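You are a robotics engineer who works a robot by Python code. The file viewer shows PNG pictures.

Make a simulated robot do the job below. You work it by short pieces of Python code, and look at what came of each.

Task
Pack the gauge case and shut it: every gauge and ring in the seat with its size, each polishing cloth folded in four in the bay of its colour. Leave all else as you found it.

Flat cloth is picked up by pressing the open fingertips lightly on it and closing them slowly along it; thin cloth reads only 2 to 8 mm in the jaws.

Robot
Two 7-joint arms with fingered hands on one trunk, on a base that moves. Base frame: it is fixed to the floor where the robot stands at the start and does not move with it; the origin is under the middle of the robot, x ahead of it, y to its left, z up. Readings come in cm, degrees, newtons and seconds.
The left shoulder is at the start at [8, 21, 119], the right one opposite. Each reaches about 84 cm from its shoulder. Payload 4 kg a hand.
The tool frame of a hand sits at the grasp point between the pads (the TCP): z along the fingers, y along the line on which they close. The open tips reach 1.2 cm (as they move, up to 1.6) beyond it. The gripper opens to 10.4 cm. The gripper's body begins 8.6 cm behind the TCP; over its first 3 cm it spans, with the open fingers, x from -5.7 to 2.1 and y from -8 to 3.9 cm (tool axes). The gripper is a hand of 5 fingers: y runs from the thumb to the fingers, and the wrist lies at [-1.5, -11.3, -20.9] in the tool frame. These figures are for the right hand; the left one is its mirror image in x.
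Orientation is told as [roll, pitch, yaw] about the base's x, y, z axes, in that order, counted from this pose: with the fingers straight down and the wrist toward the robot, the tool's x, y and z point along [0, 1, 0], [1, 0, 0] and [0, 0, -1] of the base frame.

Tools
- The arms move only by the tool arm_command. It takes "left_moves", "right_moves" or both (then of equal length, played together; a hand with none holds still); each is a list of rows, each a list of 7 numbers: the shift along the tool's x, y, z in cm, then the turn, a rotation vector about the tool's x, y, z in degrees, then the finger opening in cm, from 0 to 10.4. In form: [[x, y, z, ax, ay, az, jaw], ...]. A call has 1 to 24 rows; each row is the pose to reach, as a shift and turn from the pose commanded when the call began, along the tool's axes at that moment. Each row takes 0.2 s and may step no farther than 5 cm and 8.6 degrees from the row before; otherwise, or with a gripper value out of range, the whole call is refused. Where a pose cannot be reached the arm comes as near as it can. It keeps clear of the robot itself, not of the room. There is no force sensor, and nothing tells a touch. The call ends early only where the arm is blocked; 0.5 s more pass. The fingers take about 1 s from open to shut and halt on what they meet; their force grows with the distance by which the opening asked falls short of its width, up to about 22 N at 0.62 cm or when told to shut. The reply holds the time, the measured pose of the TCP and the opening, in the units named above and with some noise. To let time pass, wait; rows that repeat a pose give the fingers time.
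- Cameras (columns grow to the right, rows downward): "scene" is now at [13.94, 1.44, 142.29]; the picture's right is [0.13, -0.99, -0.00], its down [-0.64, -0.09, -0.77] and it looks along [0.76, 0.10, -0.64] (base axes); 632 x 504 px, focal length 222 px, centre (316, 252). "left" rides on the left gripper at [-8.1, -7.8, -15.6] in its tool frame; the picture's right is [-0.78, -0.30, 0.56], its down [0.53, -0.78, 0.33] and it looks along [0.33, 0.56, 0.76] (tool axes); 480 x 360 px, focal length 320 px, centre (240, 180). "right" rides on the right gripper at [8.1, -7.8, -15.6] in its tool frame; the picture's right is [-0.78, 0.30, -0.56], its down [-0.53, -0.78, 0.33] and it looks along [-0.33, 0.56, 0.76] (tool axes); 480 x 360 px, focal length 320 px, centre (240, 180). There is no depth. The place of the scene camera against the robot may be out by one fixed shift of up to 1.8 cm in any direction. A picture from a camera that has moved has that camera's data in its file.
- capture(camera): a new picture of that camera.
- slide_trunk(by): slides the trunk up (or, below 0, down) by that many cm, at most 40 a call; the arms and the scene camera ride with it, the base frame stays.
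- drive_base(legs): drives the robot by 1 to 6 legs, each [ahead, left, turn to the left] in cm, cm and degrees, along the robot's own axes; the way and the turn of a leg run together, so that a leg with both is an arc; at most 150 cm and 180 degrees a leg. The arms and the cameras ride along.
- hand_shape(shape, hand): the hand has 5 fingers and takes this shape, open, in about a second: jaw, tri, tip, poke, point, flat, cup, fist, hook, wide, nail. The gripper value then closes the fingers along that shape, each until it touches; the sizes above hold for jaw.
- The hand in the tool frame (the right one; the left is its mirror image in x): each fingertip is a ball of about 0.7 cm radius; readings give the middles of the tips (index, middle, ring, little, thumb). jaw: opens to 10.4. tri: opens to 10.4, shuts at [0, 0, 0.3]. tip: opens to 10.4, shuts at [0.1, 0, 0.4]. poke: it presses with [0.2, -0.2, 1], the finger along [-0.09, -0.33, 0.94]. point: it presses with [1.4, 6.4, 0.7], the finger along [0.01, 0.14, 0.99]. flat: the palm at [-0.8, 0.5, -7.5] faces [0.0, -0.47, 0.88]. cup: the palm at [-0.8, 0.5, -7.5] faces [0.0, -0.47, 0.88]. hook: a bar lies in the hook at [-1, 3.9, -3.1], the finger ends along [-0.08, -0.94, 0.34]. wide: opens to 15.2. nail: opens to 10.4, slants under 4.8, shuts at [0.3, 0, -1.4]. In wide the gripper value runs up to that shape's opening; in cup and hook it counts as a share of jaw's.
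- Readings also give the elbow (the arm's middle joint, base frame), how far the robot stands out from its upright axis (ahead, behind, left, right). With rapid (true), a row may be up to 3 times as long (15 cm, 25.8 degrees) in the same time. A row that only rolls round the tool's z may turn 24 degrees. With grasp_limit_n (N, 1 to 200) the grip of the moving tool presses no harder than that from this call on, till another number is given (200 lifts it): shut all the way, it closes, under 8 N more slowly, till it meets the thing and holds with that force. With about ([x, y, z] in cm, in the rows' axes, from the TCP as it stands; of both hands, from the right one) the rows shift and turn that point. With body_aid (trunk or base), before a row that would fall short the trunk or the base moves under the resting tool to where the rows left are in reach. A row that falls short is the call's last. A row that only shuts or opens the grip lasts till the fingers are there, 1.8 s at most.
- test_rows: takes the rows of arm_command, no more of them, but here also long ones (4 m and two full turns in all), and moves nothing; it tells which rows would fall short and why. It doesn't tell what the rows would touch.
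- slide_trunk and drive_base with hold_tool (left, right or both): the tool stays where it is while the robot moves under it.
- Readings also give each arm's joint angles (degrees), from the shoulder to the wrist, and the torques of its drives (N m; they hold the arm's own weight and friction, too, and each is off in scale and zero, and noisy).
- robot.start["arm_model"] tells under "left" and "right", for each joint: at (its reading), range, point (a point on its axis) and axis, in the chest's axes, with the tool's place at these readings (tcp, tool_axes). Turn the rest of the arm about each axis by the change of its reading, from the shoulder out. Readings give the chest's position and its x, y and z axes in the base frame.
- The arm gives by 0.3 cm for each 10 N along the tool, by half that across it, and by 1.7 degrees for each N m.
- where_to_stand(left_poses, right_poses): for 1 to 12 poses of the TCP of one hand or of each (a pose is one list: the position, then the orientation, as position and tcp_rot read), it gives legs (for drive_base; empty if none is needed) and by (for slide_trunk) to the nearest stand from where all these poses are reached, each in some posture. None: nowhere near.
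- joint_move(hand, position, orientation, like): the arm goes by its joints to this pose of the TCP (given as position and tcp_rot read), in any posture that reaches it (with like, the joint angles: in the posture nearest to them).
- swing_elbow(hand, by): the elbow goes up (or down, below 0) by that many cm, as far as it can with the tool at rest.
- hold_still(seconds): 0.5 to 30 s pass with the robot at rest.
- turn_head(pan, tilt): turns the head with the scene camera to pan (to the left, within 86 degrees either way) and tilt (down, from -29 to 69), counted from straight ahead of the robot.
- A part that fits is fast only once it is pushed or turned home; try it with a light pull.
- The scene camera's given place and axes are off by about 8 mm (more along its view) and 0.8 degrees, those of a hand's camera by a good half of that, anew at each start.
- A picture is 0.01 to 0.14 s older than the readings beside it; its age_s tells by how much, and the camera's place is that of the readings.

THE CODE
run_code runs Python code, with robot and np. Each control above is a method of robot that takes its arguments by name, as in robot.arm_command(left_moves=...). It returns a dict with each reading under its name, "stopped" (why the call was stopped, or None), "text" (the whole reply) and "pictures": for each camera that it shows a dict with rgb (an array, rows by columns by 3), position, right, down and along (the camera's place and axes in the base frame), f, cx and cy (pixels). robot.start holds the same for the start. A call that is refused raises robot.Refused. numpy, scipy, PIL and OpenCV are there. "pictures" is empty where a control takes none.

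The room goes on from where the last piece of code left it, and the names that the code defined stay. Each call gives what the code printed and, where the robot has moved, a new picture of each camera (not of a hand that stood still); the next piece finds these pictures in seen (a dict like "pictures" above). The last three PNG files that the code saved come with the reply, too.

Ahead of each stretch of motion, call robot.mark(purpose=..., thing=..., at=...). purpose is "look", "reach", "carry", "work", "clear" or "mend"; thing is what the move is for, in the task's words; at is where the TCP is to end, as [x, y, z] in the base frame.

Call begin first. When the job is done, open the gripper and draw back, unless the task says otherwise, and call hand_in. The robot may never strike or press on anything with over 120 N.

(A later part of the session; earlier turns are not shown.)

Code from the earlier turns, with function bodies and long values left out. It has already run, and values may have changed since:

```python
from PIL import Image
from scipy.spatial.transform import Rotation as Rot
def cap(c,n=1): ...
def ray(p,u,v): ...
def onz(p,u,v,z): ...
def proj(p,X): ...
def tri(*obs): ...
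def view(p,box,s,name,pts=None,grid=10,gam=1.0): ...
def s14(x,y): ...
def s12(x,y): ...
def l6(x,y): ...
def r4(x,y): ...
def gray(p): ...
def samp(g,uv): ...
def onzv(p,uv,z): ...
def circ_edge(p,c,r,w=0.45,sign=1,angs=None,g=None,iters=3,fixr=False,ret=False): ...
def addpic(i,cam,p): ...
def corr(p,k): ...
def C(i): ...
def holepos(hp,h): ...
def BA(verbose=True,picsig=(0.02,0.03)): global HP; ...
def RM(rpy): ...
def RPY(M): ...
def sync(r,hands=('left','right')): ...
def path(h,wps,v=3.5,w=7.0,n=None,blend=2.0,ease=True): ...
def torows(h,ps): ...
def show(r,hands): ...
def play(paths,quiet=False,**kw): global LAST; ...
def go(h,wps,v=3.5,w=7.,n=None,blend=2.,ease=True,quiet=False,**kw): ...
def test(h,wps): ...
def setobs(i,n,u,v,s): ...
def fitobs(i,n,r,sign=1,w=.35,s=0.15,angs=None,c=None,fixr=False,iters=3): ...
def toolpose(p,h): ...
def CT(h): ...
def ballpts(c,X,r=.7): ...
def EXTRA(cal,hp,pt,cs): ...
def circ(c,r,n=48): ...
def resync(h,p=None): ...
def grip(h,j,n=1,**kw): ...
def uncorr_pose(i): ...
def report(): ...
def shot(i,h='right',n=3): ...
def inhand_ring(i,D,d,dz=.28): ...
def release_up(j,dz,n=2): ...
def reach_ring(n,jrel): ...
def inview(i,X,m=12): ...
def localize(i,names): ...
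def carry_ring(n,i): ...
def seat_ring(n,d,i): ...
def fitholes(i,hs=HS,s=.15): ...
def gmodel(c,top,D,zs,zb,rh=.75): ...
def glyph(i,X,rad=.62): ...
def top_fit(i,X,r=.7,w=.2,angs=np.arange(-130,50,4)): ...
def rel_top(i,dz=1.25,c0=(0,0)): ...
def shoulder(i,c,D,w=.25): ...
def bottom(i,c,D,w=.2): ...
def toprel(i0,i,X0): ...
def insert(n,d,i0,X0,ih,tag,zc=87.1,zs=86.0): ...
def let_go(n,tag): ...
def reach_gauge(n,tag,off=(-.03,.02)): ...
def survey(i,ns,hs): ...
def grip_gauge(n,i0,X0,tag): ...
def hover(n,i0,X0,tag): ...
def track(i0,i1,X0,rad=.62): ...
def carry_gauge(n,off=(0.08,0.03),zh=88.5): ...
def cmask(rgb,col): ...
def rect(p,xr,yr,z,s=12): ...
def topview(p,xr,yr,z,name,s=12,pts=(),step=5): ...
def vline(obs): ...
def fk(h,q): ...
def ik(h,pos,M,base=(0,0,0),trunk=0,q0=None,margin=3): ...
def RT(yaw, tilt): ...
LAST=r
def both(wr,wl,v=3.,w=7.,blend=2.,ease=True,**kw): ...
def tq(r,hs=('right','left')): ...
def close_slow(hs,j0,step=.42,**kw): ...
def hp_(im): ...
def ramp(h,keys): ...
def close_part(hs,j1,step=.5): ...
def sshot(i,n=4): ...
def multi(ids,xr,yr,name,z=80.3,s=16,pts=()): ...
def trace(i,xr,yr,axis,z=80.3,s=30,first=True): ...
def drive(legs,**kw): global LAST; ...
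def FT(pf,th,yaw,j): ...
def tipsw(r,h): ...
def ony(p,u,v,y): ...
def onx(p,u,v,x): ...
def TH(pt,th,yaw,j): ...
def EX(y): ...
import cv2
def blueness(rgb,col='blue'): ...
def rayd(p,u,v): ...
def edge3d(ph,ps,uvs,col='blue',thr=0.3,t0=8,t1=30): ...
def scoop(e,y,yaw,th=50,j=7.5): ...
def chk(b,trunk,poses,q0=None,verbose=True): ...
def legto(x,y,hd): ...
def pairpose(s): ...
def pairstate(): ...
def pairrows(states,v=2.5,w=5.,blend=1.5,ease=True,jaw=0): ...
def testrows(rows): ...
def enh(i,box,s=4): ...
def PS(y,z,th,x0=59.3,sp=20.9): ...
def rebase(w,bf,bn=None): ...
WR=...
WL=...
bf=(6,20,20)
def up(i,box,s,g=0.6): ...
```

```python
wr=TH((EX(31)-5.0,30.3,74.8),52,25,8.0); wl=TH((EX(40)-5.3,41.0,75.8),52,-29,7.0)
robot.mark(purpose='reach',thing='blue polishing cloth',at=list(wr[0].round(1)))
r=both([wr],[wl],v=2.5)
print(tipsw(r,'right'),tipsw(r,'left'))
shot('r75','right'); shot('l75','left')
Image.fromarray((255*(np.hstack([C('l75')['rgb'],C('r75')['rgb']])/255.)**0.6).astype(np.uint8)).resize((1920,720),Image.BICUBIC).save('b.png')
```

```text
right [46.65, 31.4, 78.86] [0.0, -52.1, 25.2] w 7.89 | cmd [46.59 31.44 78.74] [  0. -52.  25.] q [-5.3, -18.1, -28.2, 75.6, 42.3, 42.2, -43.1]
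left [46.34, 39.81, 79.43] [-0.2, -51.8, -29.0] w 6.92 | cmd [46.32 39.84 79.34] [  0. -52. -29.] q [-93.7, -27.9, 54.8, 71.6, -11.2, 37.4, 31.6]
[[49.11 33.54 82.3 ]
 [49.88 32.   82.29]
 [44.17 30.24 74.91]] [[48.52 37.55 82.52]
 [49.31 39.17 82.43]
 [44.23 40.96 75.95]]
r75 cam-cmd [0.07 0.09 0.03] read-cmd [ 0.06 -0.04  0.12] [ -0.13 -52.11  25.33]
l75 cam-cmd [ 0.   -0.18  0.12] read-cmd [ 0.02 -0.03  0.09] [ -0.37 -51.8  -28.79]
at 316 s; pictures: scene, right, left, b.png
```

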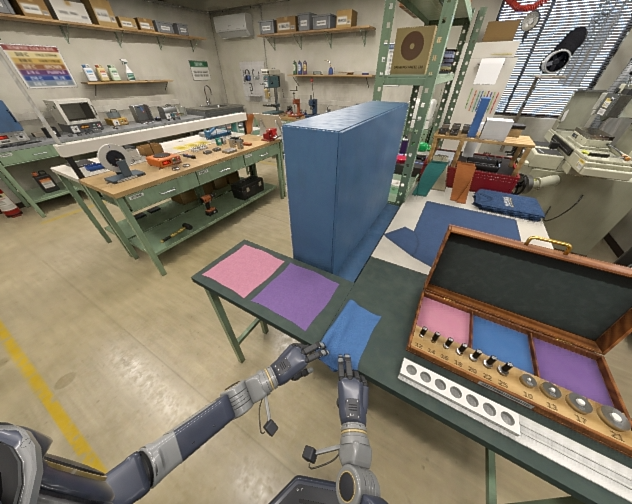

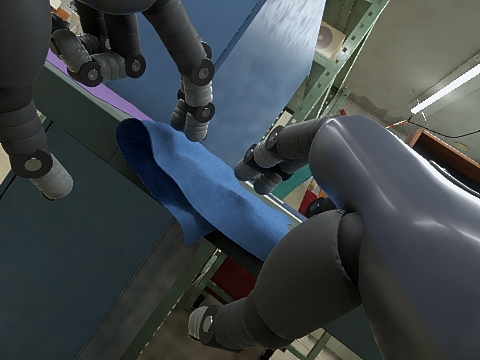

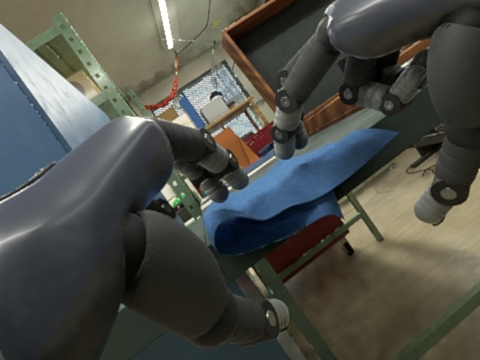

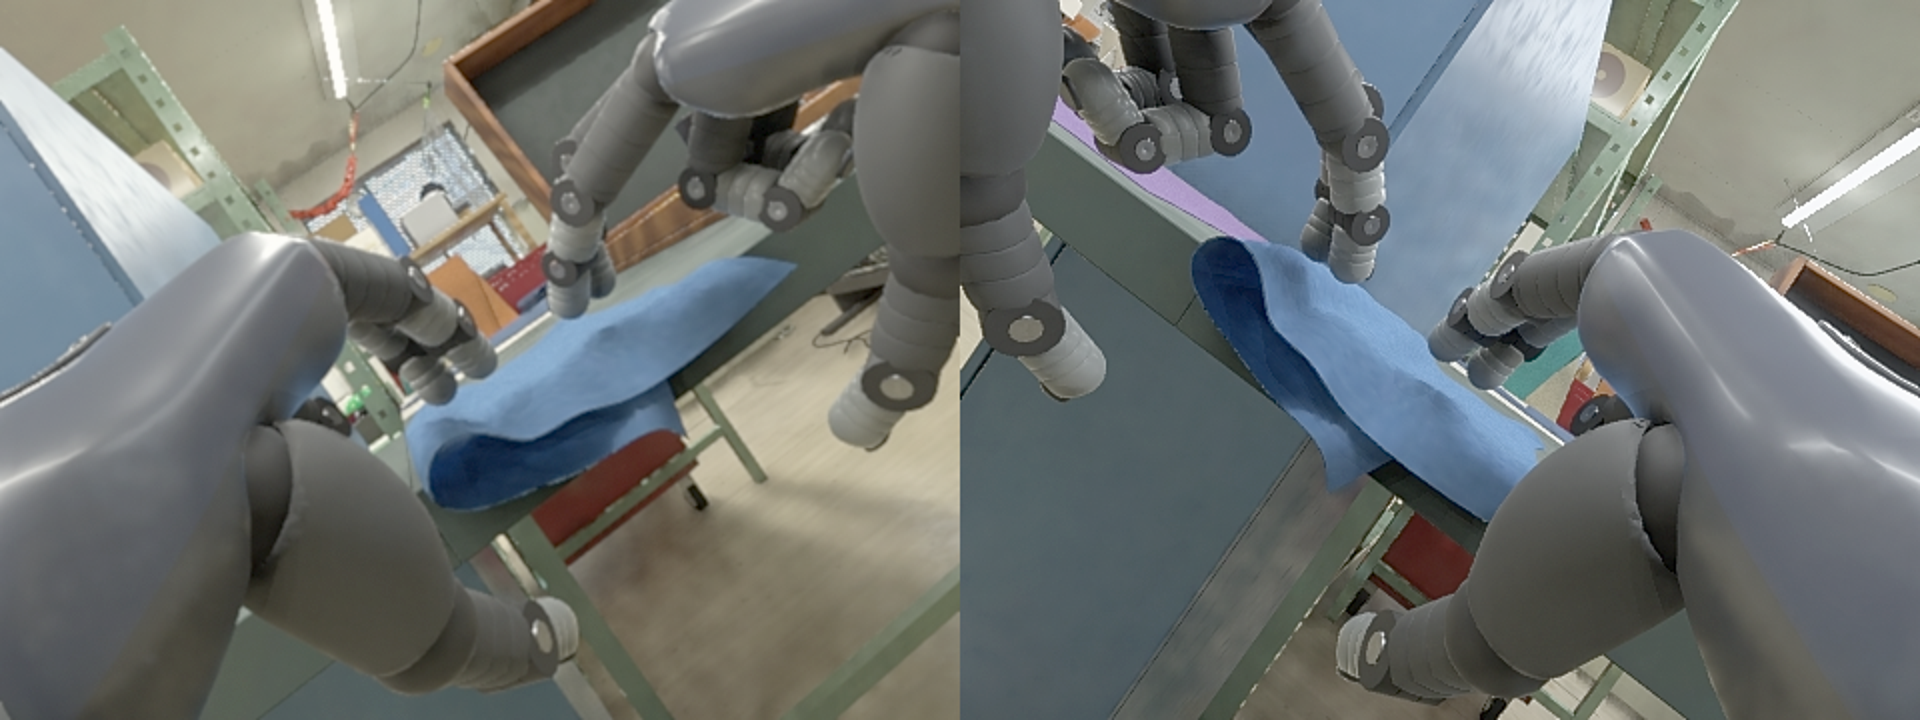

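```python
shot('r75','right',8); shot('l75','left',8)
def up2(i,box,s,g=0.6):
    g_=C(i)['rgb'][box[1]:box[3],box[0]:box[2]].astype(float); m=cv2.GaussianBlur(g_,(0,0),10)
    o=(255*(np.clip((g_-m)*1.6+m,0,255)/255.)**g).astype(np.uint8)
    return np.array(Image.fromarray(o).resize(((box[2]-box[0])*s,(box[3]-box[1])*s),Image.BICUBIC))
Image.fromarray(np.hstack([up2('l75',(250,150,370,270),8),up2('r75',(130,150,250,270),8)])).save('b.png')
for a,b in(((186,247),(343,218)),((116,135),(216,247)),((216,230),(334,190))):
    P,e=tri((C('r75'),)+a,(C('l75'),)+b); print(P.round(2),e,'out',round(EX(P[1])-P[0],2))
```

```text
r75 cam-cmd [0.07 0.09 0.03] read-cmd [ 0.06 -0.04  0.12] [ -0.13 -52.11  25.33]
l75 cam-cmd [ 0.   -0.18  0.12] read-cmd [ 0.02 -0.03  0.09] [ -0.37 -51.8  -28.79]
[47.21 33.63 76.52] [0.05 0.05] out 2.05
[47.16 41.29 79.75] [0.28 0.28] out 2.43
[47.83 32.79 78.25] [0.02 0.02] out 1.39
at 316 s; pictures: b.png
```

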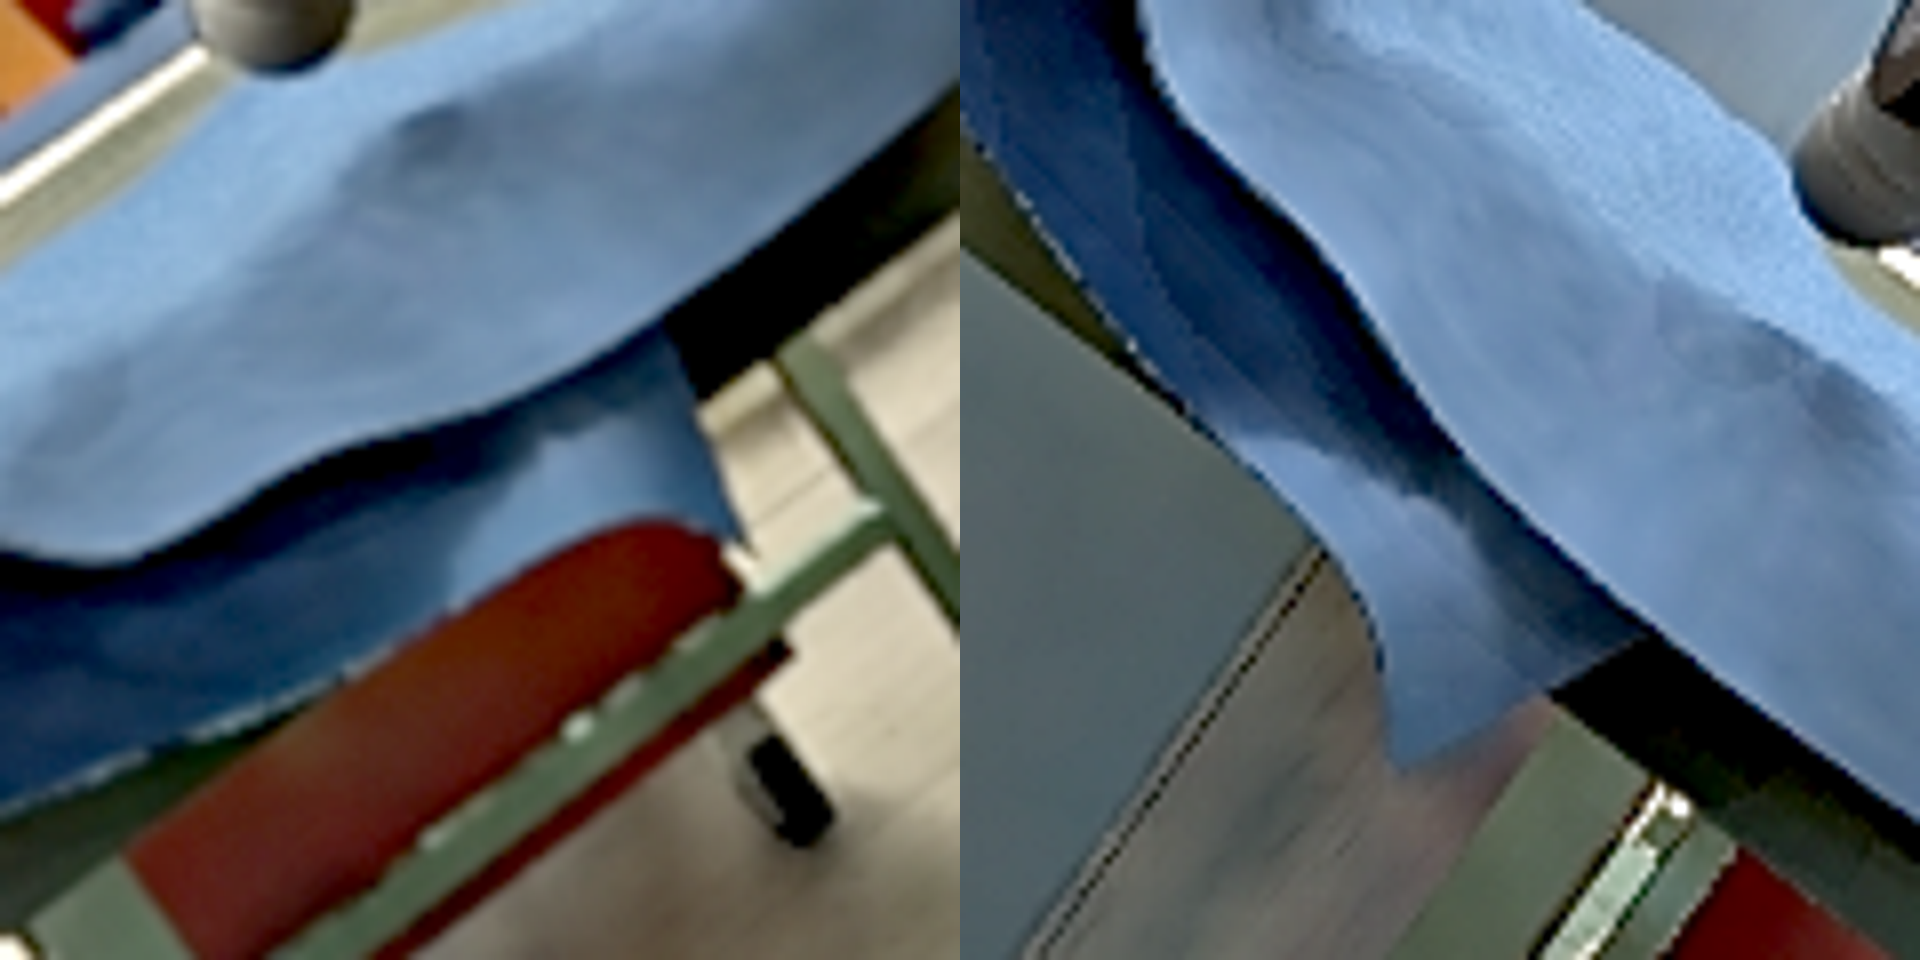

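```python
robot.mark(purpose='work',thing='blue polishing cloth',at=[52.2,39.4,81.1])
r=both([((43.5,29.5,79.5),[0,-52,25],8)],
       [((44.5,40.5,83),[0,-42,-29],6),((48,38,86),[0,-18,-29],3),((52,35.2,84.5),[0,-2,-29],0.8),((52,35.2,82.4),[0,-1,-29],0.8)],v=3.0,w=7.5,blend=1.5)
r0=r
r=play({'left':ramp('left',[((52,35.2,81.0),None,None,3)])}); tq(r0,['left']); tq(r,['left']); print(tipsw(r,'left'))
```

```text
right [43.54, 29.47, 79.7] [0.0, -52.1, 25.1] w 7.89 | cmd [43.5 29.5 79.5] [  0. -52.  25.] q [-7.6, -24.8, -26.1, 80.4, 39.5, 43.7, -42.2]
left [52.19, 35.08, 82.49] [0.0, -0.9, -29.0] w 0.72 | cmd [52.  35.2 82.4] [  0.  -1. -29.] q [-29.0, 18.1, 10.5, 84.4, -163.7, 69.6, 147.7]
left [52.08, 35.04, 81.23] [0.0, -0.9, -29.0] w 0.75 | cmd [52.  35.2 81. ] [  0.  -1. -29.] q [-28.9, 17.4, 10.5, 82.9, -163.3, 67.5, 147.0]
left tq [-0.42, 8.86, -0.16, 6.53, 0.34, -0.7, 0.04] tips [[-0.82, 1.09, 0.43], [0.9, 1.18, 0.41], [-0.03, -1.15, 0.27]]
left tq [-0.42, 6.89, -0.28, 4.76, 0.25, -0.57, -0.03] tips [[-0.82, 1.09, 0.43], [0.9, 1.18, 0.41], [-0.03, -1.15, 0.27]]
[[52.64 33.79 80.82]
 [53.55 35.25 80.84]
 [51.06 35.57 80.94]]
at 323 s; pictures: scene, right, left
```

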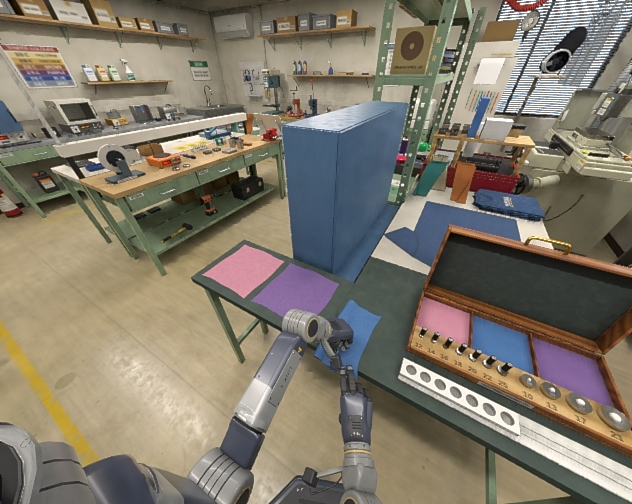

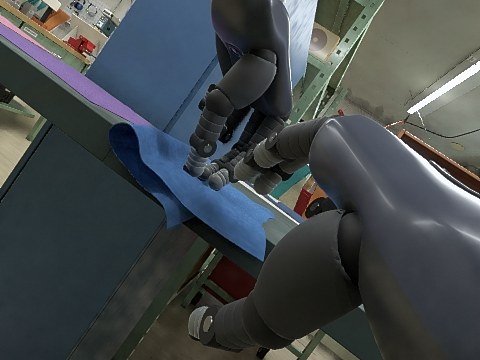

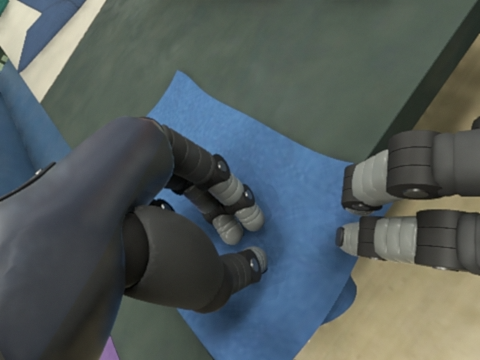

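```python
r=play({'left':ramp('left',[((52.3,39.3,81.05),None,None,5)])}); tq(r,['left']); print(tipsw(r,'left'))
shot('r76','right'); shot('l76','left'); sshot('s45',6)
multi(('s45','l76'),(42,78),(22,50),'a.png',s=18)
```

```text
left [52.38, 39.01, 81.25] [0.0, -1.0, -29.0] w 0.88 | cmd [52.3  39.3  81.05] [  0.  -1. -29.] q [-23.9, 18.5, 12.6, 81.6, -160.2, 69.7, 139.9]
left tq [-0.06, 8.4, 0.19, 5.34, 0.17, -0.51, -0.04] tips [[-0.89, 0.89, 0.28], [0.9, 0.99, 0.23], [-0.03, -0.91, 0.14]]
[[52.73 37.8  80.99]
 [53.69 39.32 81.04]
 [51.57 39.42 81.09]]
r76 cam-cmd [ 0.09 -0.1   0.18] read-cmd [ 0.02 -0.06  0.21] [  0.02 -52.24  25.12]
l76 cam-cmd [ 0.09 -0.17  0.07] read-cmd [ 0.08 -0.29  0.2 ] [ -0.05  -1.01 -29.11]
at 325 s; pictures: scene, left, a.png
```

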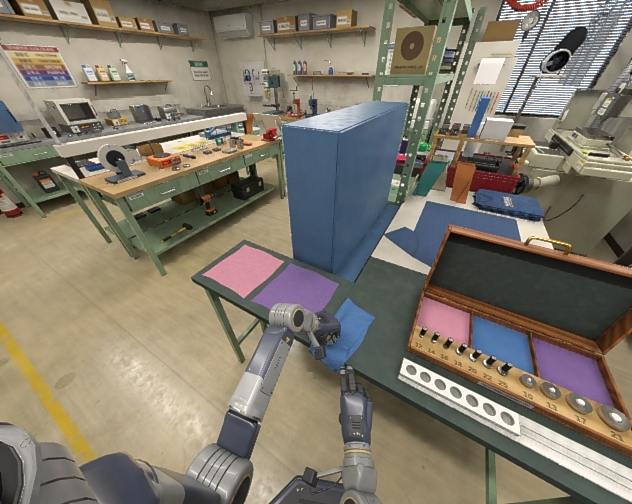

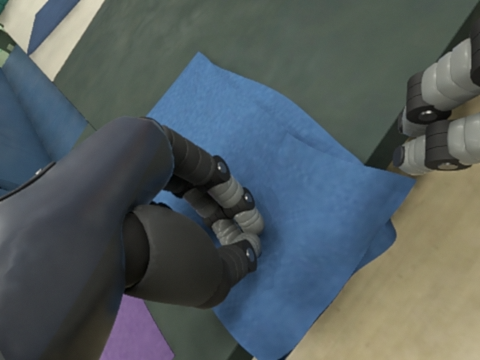

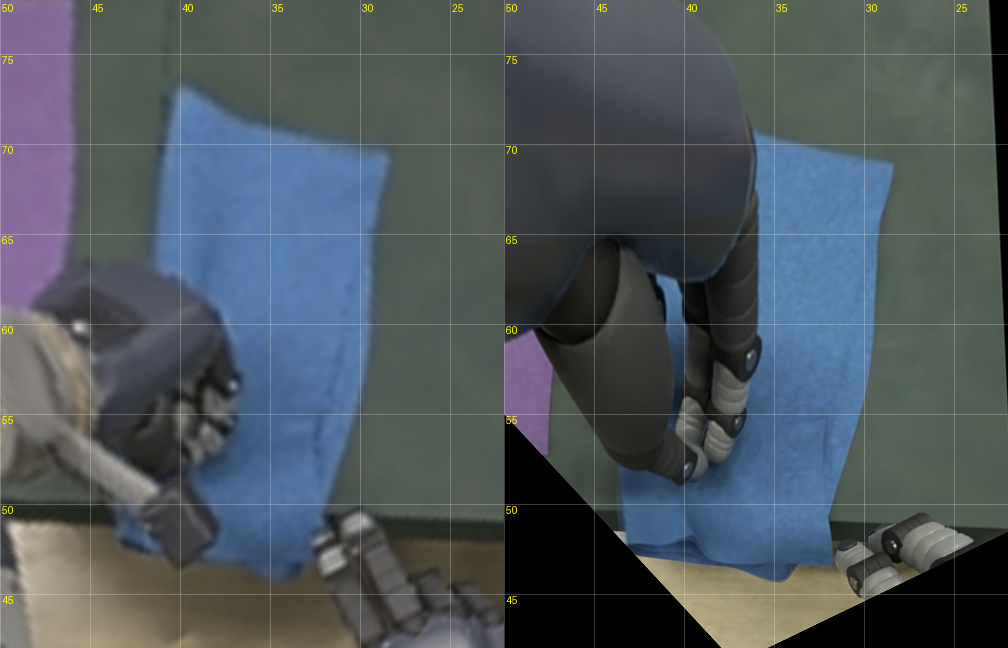

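```python
eR,eL=EX(34.2),EX(42)
wr=TH((eR-0.9,34.2,74.7),52,25,8.2); wl=TH((eL-5.0,44.0,77.0),52,-29,5.0)
robot.mark(purpose='reach',thing='blue polishing cloth',at=list(wr[0].round(1)))
r=go('left',[((52.3,39.4,84.5),[0,-3,-29],0.8),((48,42.5,87),[0,-20,-29],3),((44.5,44,83.5),[0,-42,-29],5)],v=3.0,w=7.5,blend=1.5,quiet=True)
r=both([TH((eR-4,32.6,74.6),52,25,8.2),wr],[wl],v=1.8)
print(tipsw(r,'right'),tipsw(r,'left'))
shot('r77','right'); shot('l77','left')
Image.fromarray((255*(np.hstack([C('l77')['rgb'],C('r77')['rgb']])/255.)**0.6).astype(np.uint8)).resize((1920,720),Image.BICUBIC).save('b.png')
```

```text
right [50.96, 35.5, 78.75] [0.0, -52.2, 25.2] w 8.09 | cmd [50.88 35.36 78.71] [ -0. -52.  25.] q [0.8, -7.1, -38.5, 68.7, 52.7, 42.1, -49.0]
left [46.39, 43.13, 79.71] [0.1, -51.6, -28.9] w 4.81 | cmd [46.16 43.14 79.75] [  0. -52. -29.] q [-10.9, -4.7, 21.2, 70.4, -76.1, 62.2, 63.2]
[[53.49 37.66 82.31]
 [54.19 36.19 82.39]
 [48.53 34.32 74.7 ]] [[48.   41.26 81.97]
 [48.86 42.86 82.01]
 [44.84 44.01 76.99]]
r77 cam-cmd [ 0.04 -0.02  0.11] read-cmd [0.08 0.14 0.04] [ -0.04 -52.17  25.17]
l77 cam-cmd [ 0.11 -0.05  0.16] read-cmd [ 0.23 -0.01 -0.04] [  0.16 -51.76 -28.88]
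at 330 s; pictures: scene, right, left, b.png
```

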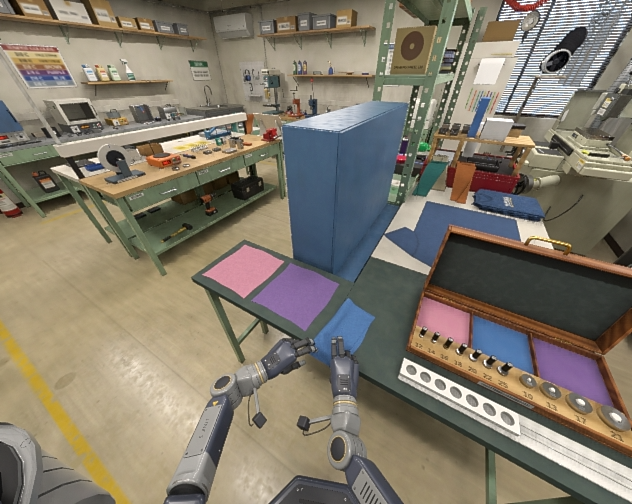

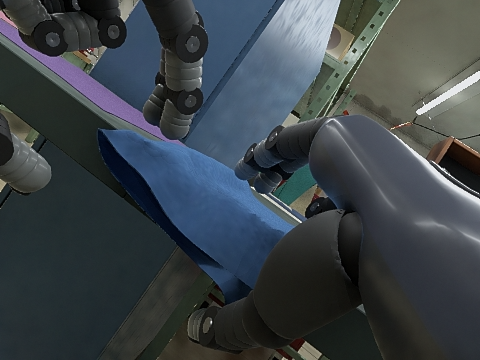

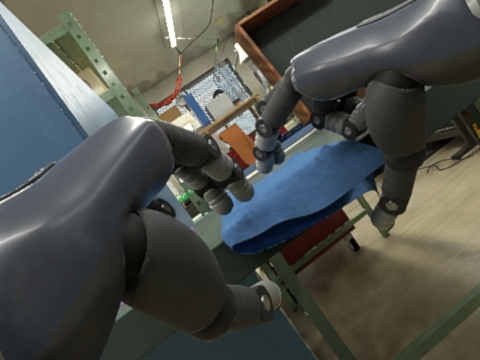

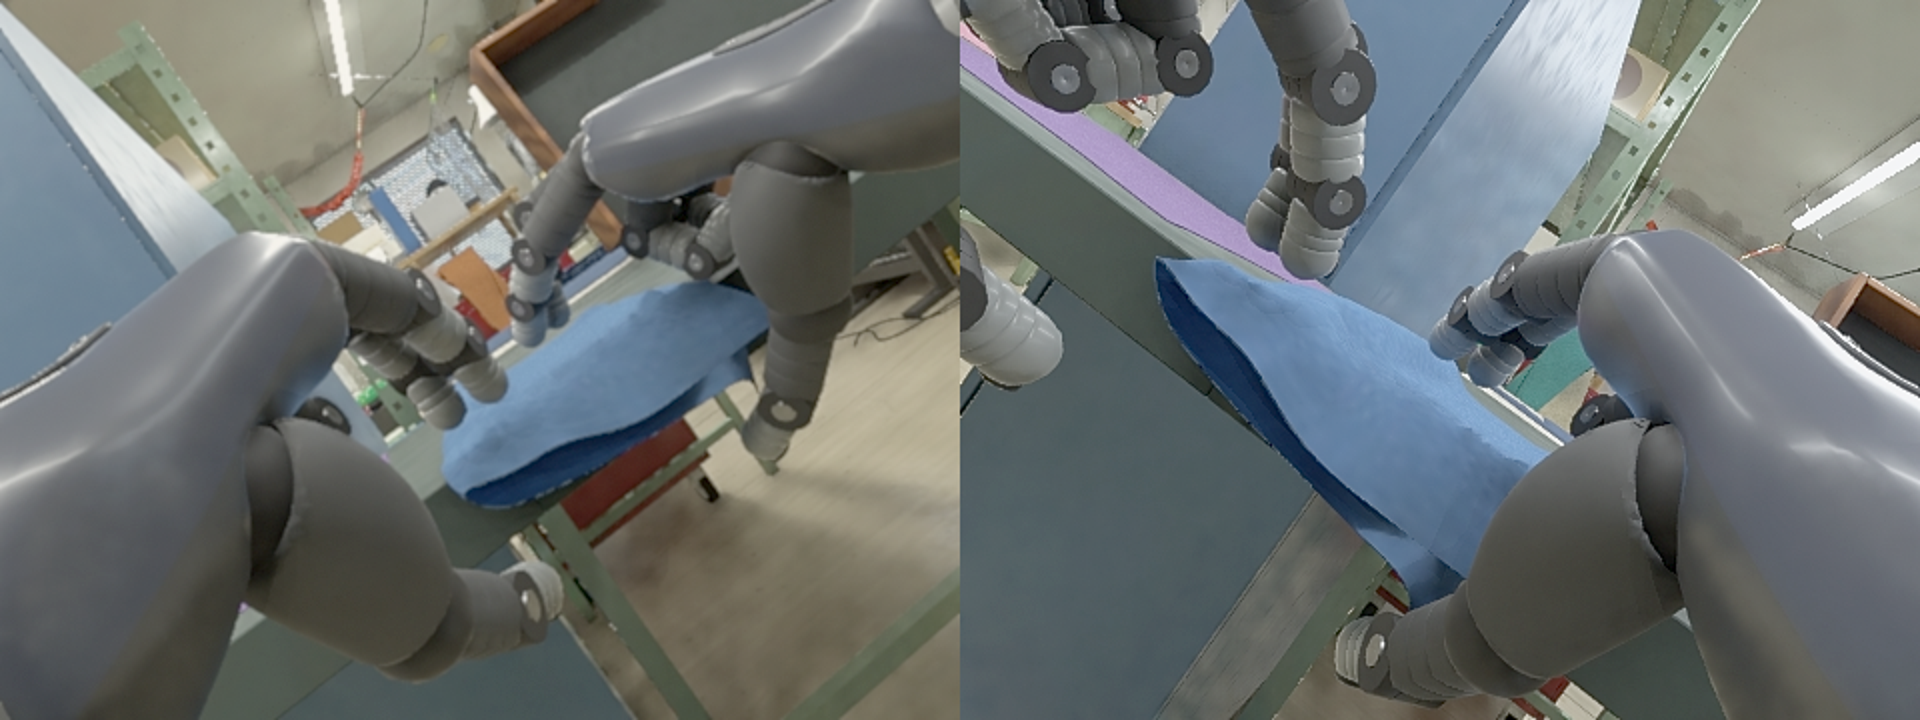

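```python
print(tri((C('r77'),99,130),(C('l77'),233,248)))
R_=ramp('right',[TH((eR-0.85,34.0,78.3),52,25,6.5)+(4,),TH((eR-0.85,33.9,79.8),52,25,3.2)+(4,),TH((eR-0.9,33.9,80.2),52,25,0)+(5,),(None,None,0,7)])
L_=ramp('left',[TH((eL-4.5,43.8,76.5),52,-29,5.6)+(6,),TH((eL-0.95,42.0,76.5),52,-29,5.6)+(4,),TH((eL-0.9,42.0,79.6),52,-29,2.8)+(5,),TH((eL-0.95,42.0,80.2),52,-29,0)+(4,),(None,None,0,1)])
r=play({'right':R_,'left':L_})
tq(r);print(tipsw(r,'right'),tipsw(r,'left'))
shot('r78','right'); shot('l78','left')
Image.fromarray((255*(np.hstack([C('l78')['rgb'],C('r78')['rgb']])/255.)**0.6).astype(np.uint8)).resize((1920,720),Image.BICUBIC).save('b.png')
```

```text
(array([47.38, 43.92, 79.8 ]), array([0.04, 0.04]))
right [48.77, 34.09, 81.23] [0.1, -52.1, 25.3] w 0.0 | cmd [48.6  34.   80.98] [ -0. -52.  25.] q [0.3, -14.2, -35.2, 77.5, 49.7, 39.0, -51.3]
left [48.81, 41.78, 81.07] [0.1, -51.6, -28.9] w 0.0 | cmd [48.87 41.89 80.98] [ -0. -52. -29.] q [-12.4, -2.2, 18.8, 71.0, -76.7, 57.6, 65.5]
right tq [-1.32, 3.51, -0.93, 6.58, -0.63, 0.37, 0.17] tips [[0.88, 0.07, 0.37], [-0.73, 0.04, 0.54], [0.13, -1.57, 0.37]]
left tq [-0.64, 4.73, 0.12, 6.38, 0.78, 0.55, 0.07] tips [[-0.88, 0.65, 0.45], [0.78, 0.52, 0.51], [-0.12, -0.98, 0.37]]
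[[48.7  35.03 81.06]
 [49.49 33.62 80.93]
 [48.11 33.92 79.76]] [[49.05 40.64 81.3 ]
 [49.82 42.11 81.16]
 [48.47 41.83 80.07]]
r78 cam-cmd [0.2  0.03 0.17] read-cmd [0.17 0.09 0.25] [ -0.14 -52.18  25.22]
l78 cam-cmd [ 0.25 -0.12  0.14] read-cmd [-0.06 -0.11  0.09] [  0.21 -51.87 -29.  ]
at 334 s; pictures: scene, right, left, b.png
```

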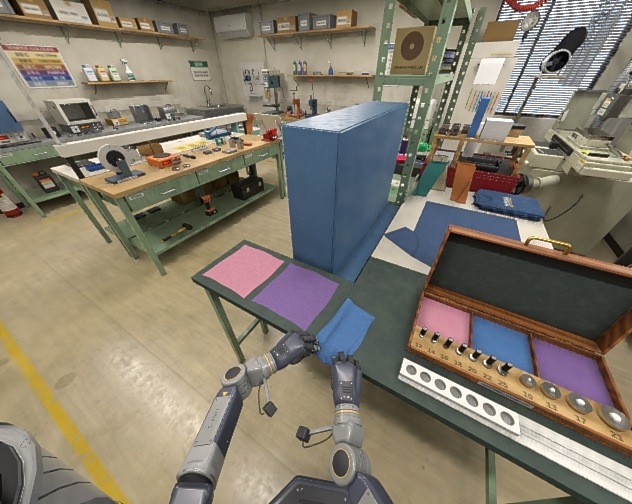

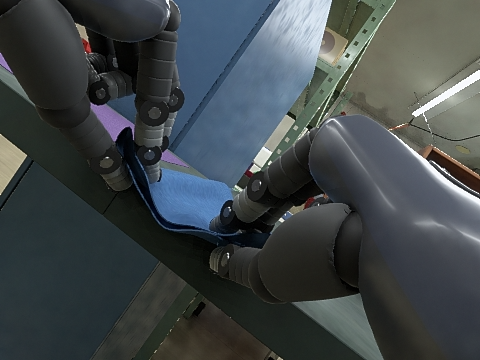

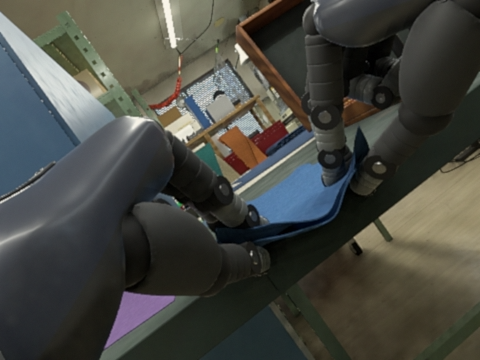

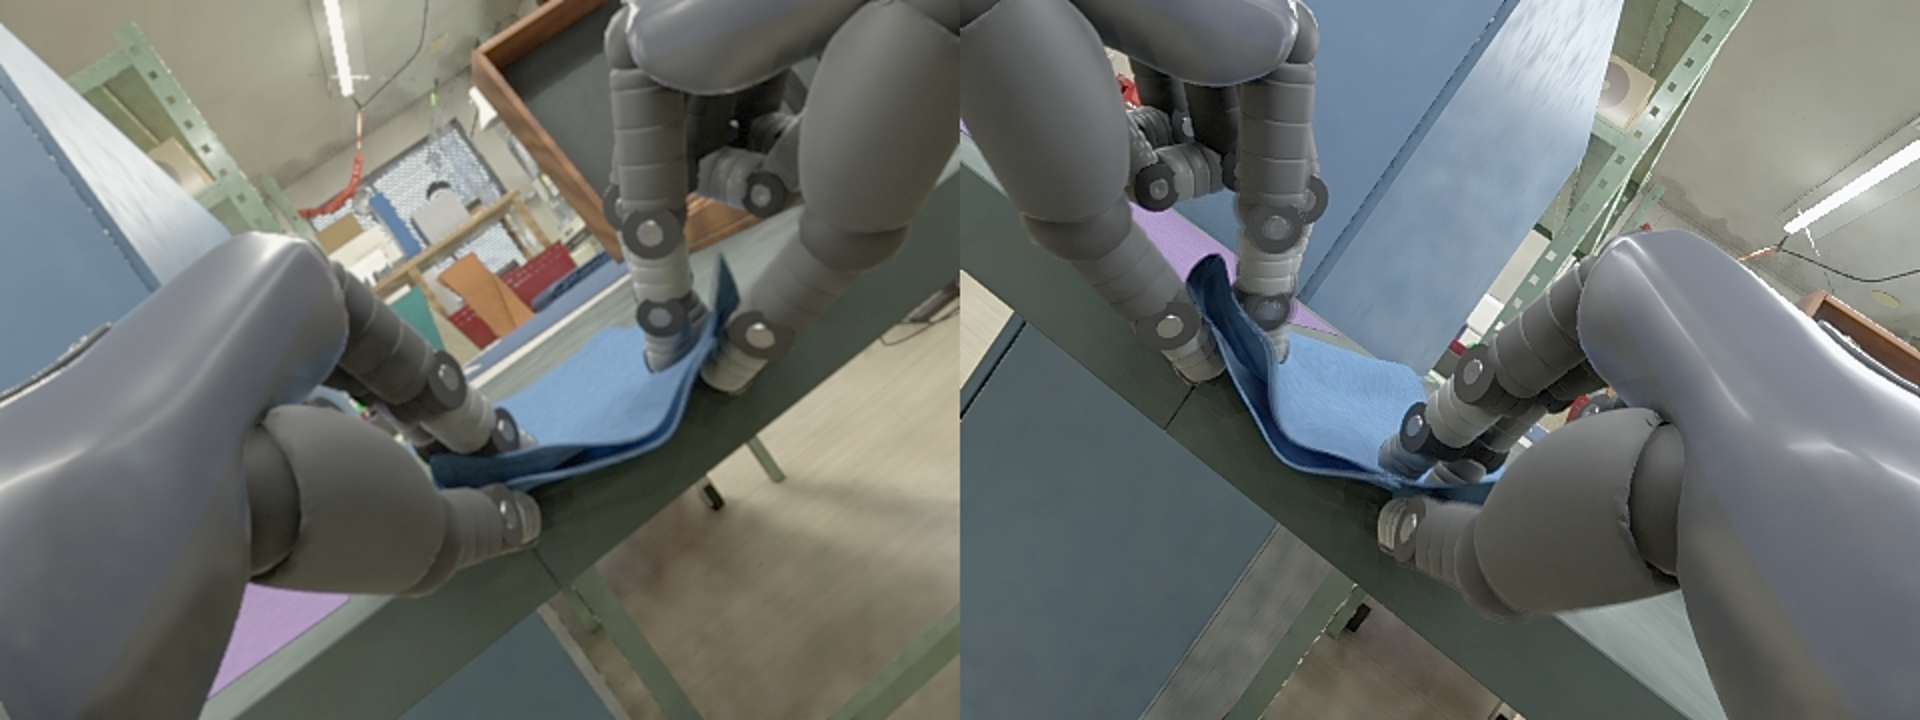

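```python
print(pairstate())
sp=7.9
LIFT=[[49.8,37.95,85,-2,48,27,-27,sp],[53,38,96,0,40,27,-27,sp],[54.5,38,104,6,36,27,-27,sp],[55,38,112,17.6,35,27,-27,sp]]
def test2(rowsets):
    args={}
    for h,ps in rowsets.items():
        k=np.unique(np.linspace(0,len(ps)-1,min(len(ps),24)).astype(int)); args[h+'_moves']=torows(h,[ps[i] for i in k])
    return robot.test_rows(**args)['text'].split('\n')[:2]
rows=pairrows(LIFT,v=2.4)
bf=(20,-9,0)
extra={'right':[],'left':[]}
for s in ([72,-9,104,-2.4,33,27,-27,sp],[80,-9,98,-2.4,30,27,-27,sp],[88,-9,93,-2.4,30,27,-27,sp],[80,-9,90,-2.4,33,27,-27,sp],[74,-9,85,-2.4,35,27,-27,sp]):
    a,b=pairpose(s); extra['right'].append(rebase(a+(0,),bf)); extra['left'].append(rebase(b+(0,),bf))
print(test2({h:rows[h][::2]+[rows[h][-1]]+extra[h] for h in rows}))
sshot('s46',8)
Image.fromarray(np.hstack([np.array(topview(C(i),(60,92),(-38,20),82.4,None,s=15)) for i in('s46','s33')])).save('a.png')
```

```text
[ 48.73  37.94  80.98  -1.96  52.    26.96 -27.04   7.89]
['right hand would fall short: row 8, 9, 10, 11, 12, 13, 14, 15, 16 (row 8: joint 5 at its end (1 is at the shoulder); short by 4.3 cm and 7.0 degrees; another posture of the arm reaches the last pose; with body_aid the robot looks for a place from which the rows are in reach)', 'left fingertips at the last pose, as now bent (base frame): [[55.7, 41.2, 84.9], [55.9, 42.8, 84.8], [51.7, 45.3, 89.6], [51.5, 46.4, 90.0], [54.8, 42.2, 84.1]]']
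at 335 s; pictures: scene, a.png
```

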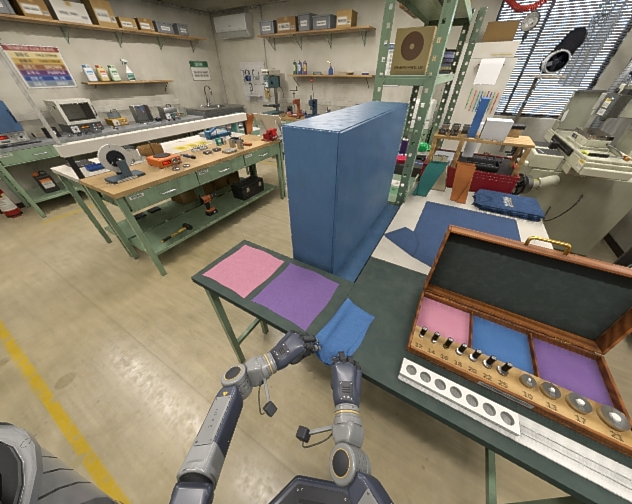

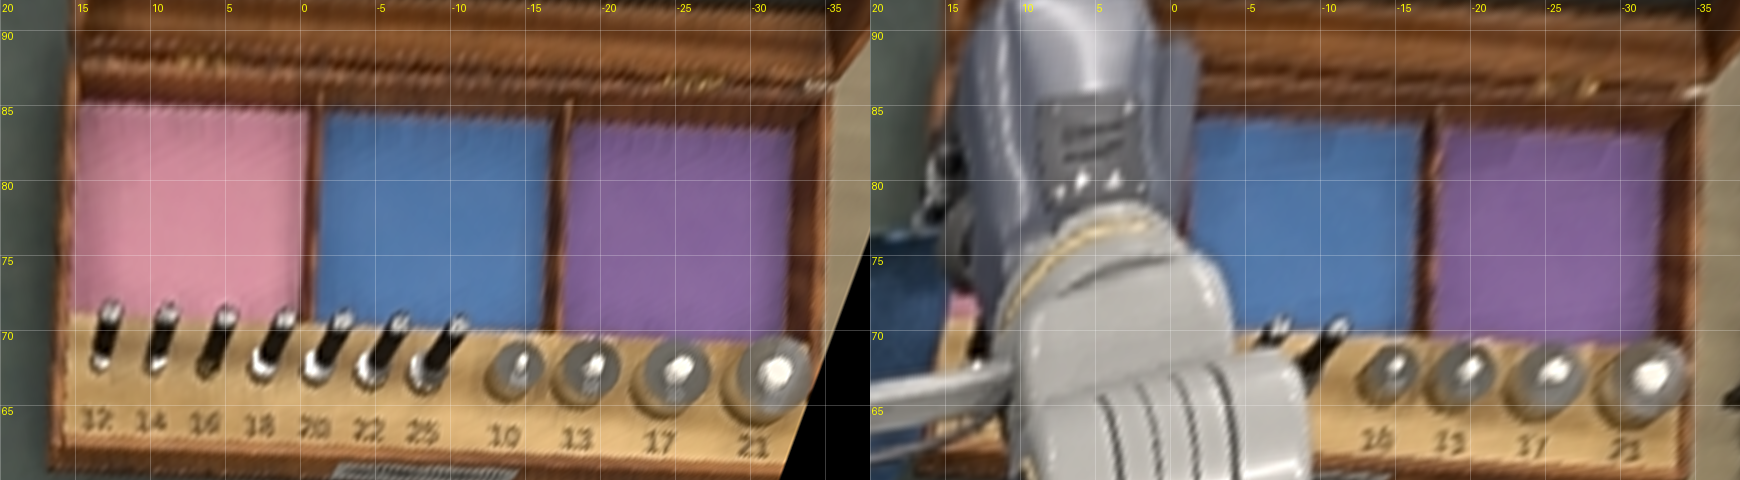

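```python
def test2(rowsets):
    args={}
    for h,ps in rowsets.items():
        k=np.unique(np.linspace(0,len(ps)-1,min(len(ps),24)).astype(int)); args[h+'_moves']=torows(h,[ps[i] for i in k])
    return [l for l in robot.test_rows(**args)['text'].split('\n') if 'fingertips' not in l]
for a1,a2 in((10,17.6),(17.6,22),(20,28),(25,35)):
  for t1,t2 in((48,40),(52,52),(40,30)):
    LIFT=[[49.8,37.95,84,a1,t1,27,-27,sp],[53,38,92,a2,t2,27,-27,sp],[54.5,38,104,(a2+17.6)/2,(t2+35)/2,27,-27,sp],[55,38,112,17.6,35,27,-27,sp]]
    rows=pairrows(LIFT,v=2.4)
    print(a1,a2,t1,t2,len(rows['right']),[s[:230] for s in test2({h:rows[h][::2]+[rows[h][-1]]+extra[h] for h in rows})])
```

```text
10 17.6 48 40 20 ['every row is in reach']
10 17.6 52 52 20 ['every row is in reach']
10 17.6 40 30 20 ['every row is in reach']
17.6 22 48 40 22 ['every row is in reach']
17.6 22 52 52 22 ['every row is in reach']
17.6 22 40 30 22 ['every row is in reach']
20 28 48 40 23 ['every row is in reach']
20 28 52 52 23 ['every row is in reach']
20 28 40 30 23 ['every row is in reach']
25 35 48 40 25 ['right hand would fall short: row 8, 9, 10, 11, 12, 13, 14, 15 (row 8: joint 1 at its end (1 is at the shoulder); short by 3.4 cm and 2.0 degrees; another posture of the arm reaches the last pose; with body_aid the robot looks for ']
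25 35 52 52 25 ['right hand would fall short: row 11, 12, 13, 14, 15, 16 (row 11: joint 5 at its end (1 is at the shoulder); short by 0.4 cm and 1.0 degrees; another posture of the arm reaches the last pose; with body_aid the robot looks for a pla']
25 35 40 30 25 ['every row is in reach']
at 335 s; pictures: scene
```

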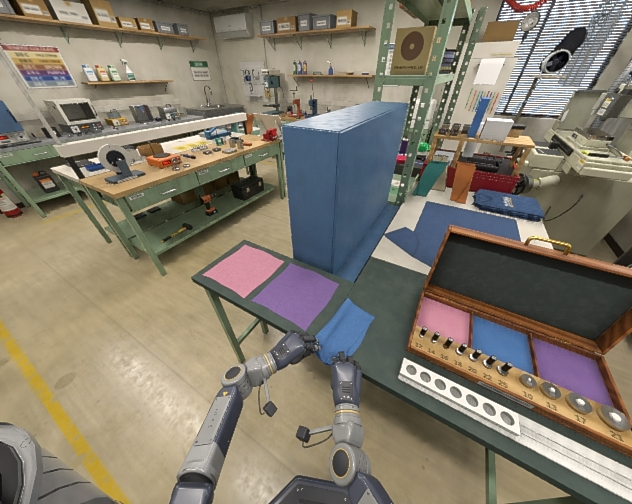

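```python
robot.mark(purpose='carry',thing='blue polishing cloth',at=[56,34,112])
LIFT=[[48.6,37.95,82.6,0,51,27,-27,sp],[50,37.95,85.5,14,47,27,-27,sp],[53,38,92,20,40,27,-27,sp],[54.5,38,104,19,37,27,-27,sp],[55,38,112,17.6,35,27,-27,sp]]
rows=pairrows(LIFT,v=2.4,blend=1.2)
print(test2({h:rows[h][::2]+[rows[h][-1]]+extra[h] for h in rows}))
r=play(rows)
shot('r79','right'); shot('l79','left'); sshot('s47',6)
view(C('s47'),(240,240,420,400),6,'c.png',grid=10,gam=0.8)
```

```text
['every row is in reach']
right [56.34, 34.19, 111.93] [0.4, -35.2, 44.4] w 0.0 | cmd [ 56.19  34.23 112.  ] [ -0.  -35.   44.6] q [-6.8, 26.8, -9.6, 121.0, 10.6, -74.9, -1.2]
left [53.7, 41.51, 112.14] [0.1, -35.1, -9.4] w 0.0 | cmd [ 53.81  41.77 112.  ] [  0.  -35.   -9.4] q [-13.1, 27.4, 1.6, 119.6, -163.0, 76.3, 169.4]
r79 cam-cmd [0.13 0.03 0.06] read-cmd [ 0.15 -0.04 -0.07] [  0.27 -35.3   44.62]
l79 cam-cmd [ 0.   -0.26  0.13] read-cmd [-0.11 -0.26  0.14] [  0.22 -35.14  -9.48]
at 340 s; pictures: scene, right, left, c.png
```

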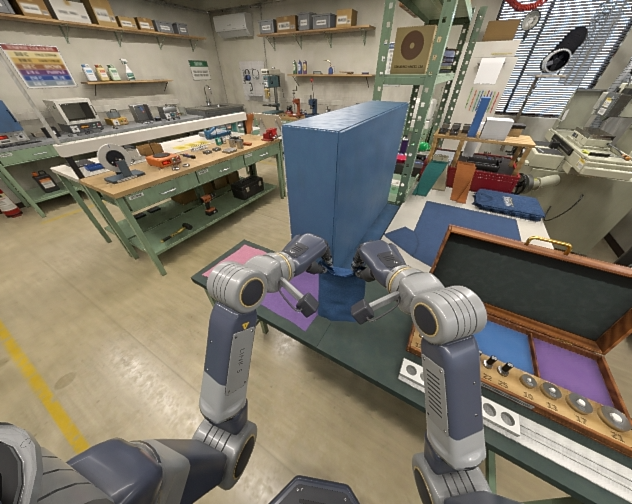

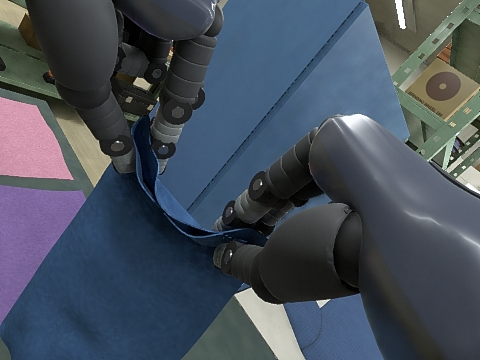

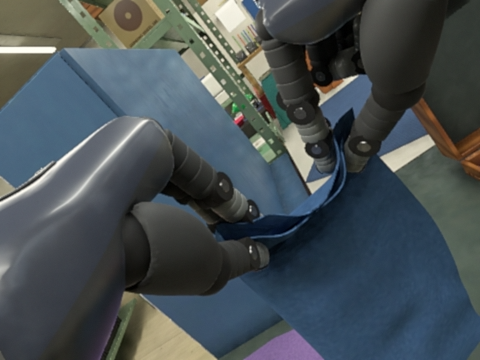

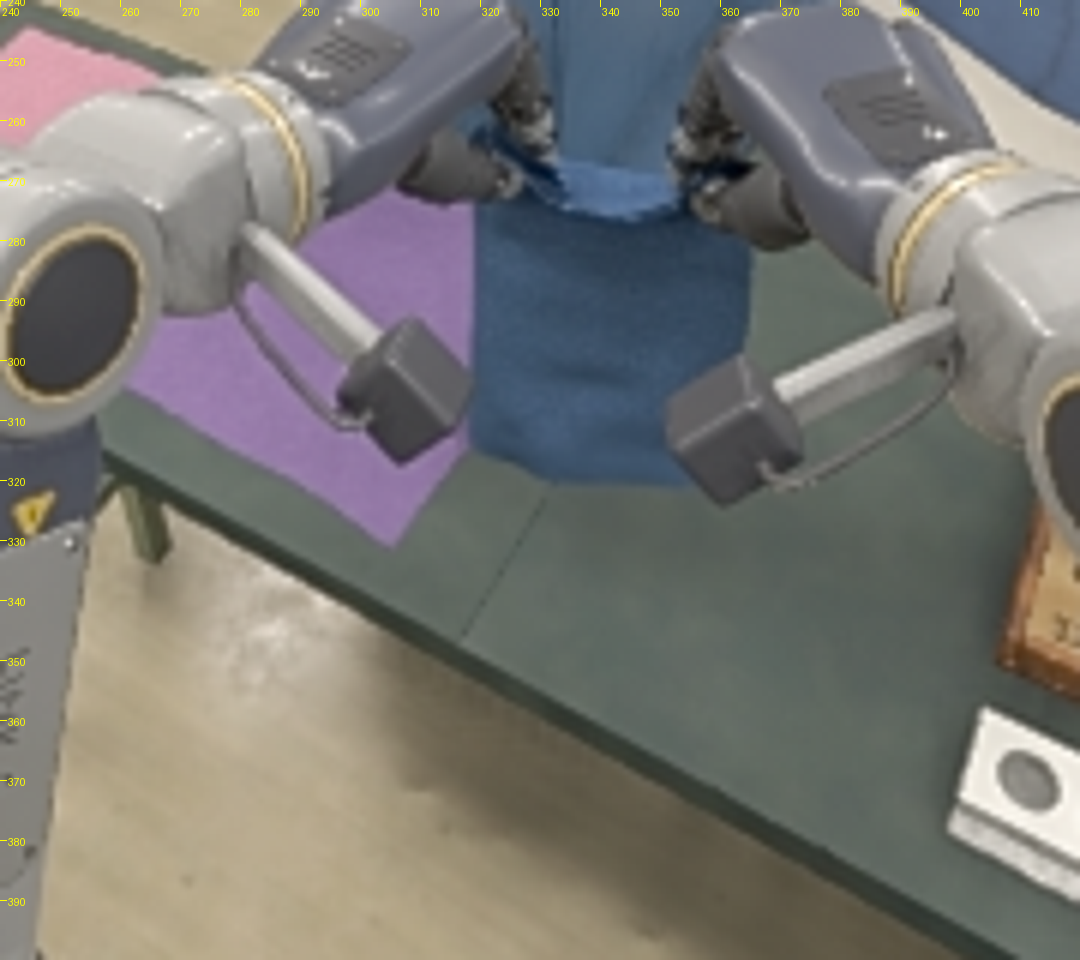

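```python
robot.mark(purpose='carry',thing='blue polishing cloth',at=[71.5,-12.4,112])
r=drive([legto(19.6,-8.5,0)])
print(pairstate())
shot('r80','right'); shot('l80','left'); sshot('s48',6)
view(C('s48'),(240,220,440,400),6,'c.png',grid=10,gam=0.8)
```

```text
drive [ 5.68 20.12 19.9 ] -> [19.54, -8.57, 0.0] None
right [71.99, -12.72, 112.01] [0.2, -35.1, 24.5] 0.0
left [72.19, -4.84, 111.98] [0.2, -35.0, -29.5] 0.0
[ 72.09  -8.78 112.    -1.45  35.05  25.95 -28.05   7.88]
r80 cam-cmd [0.09 0.06 0.07] read-cmd [0. 0. 0.] [  0.03 -35.19  24.6 ]
l80 cam-cmd [ 0.02 -0.01  0.08] read-cmd [0. 0. 0.] [  0.18 -35.15 -29.37]
at 343 s; pictures: scene, right, left, c.png
```

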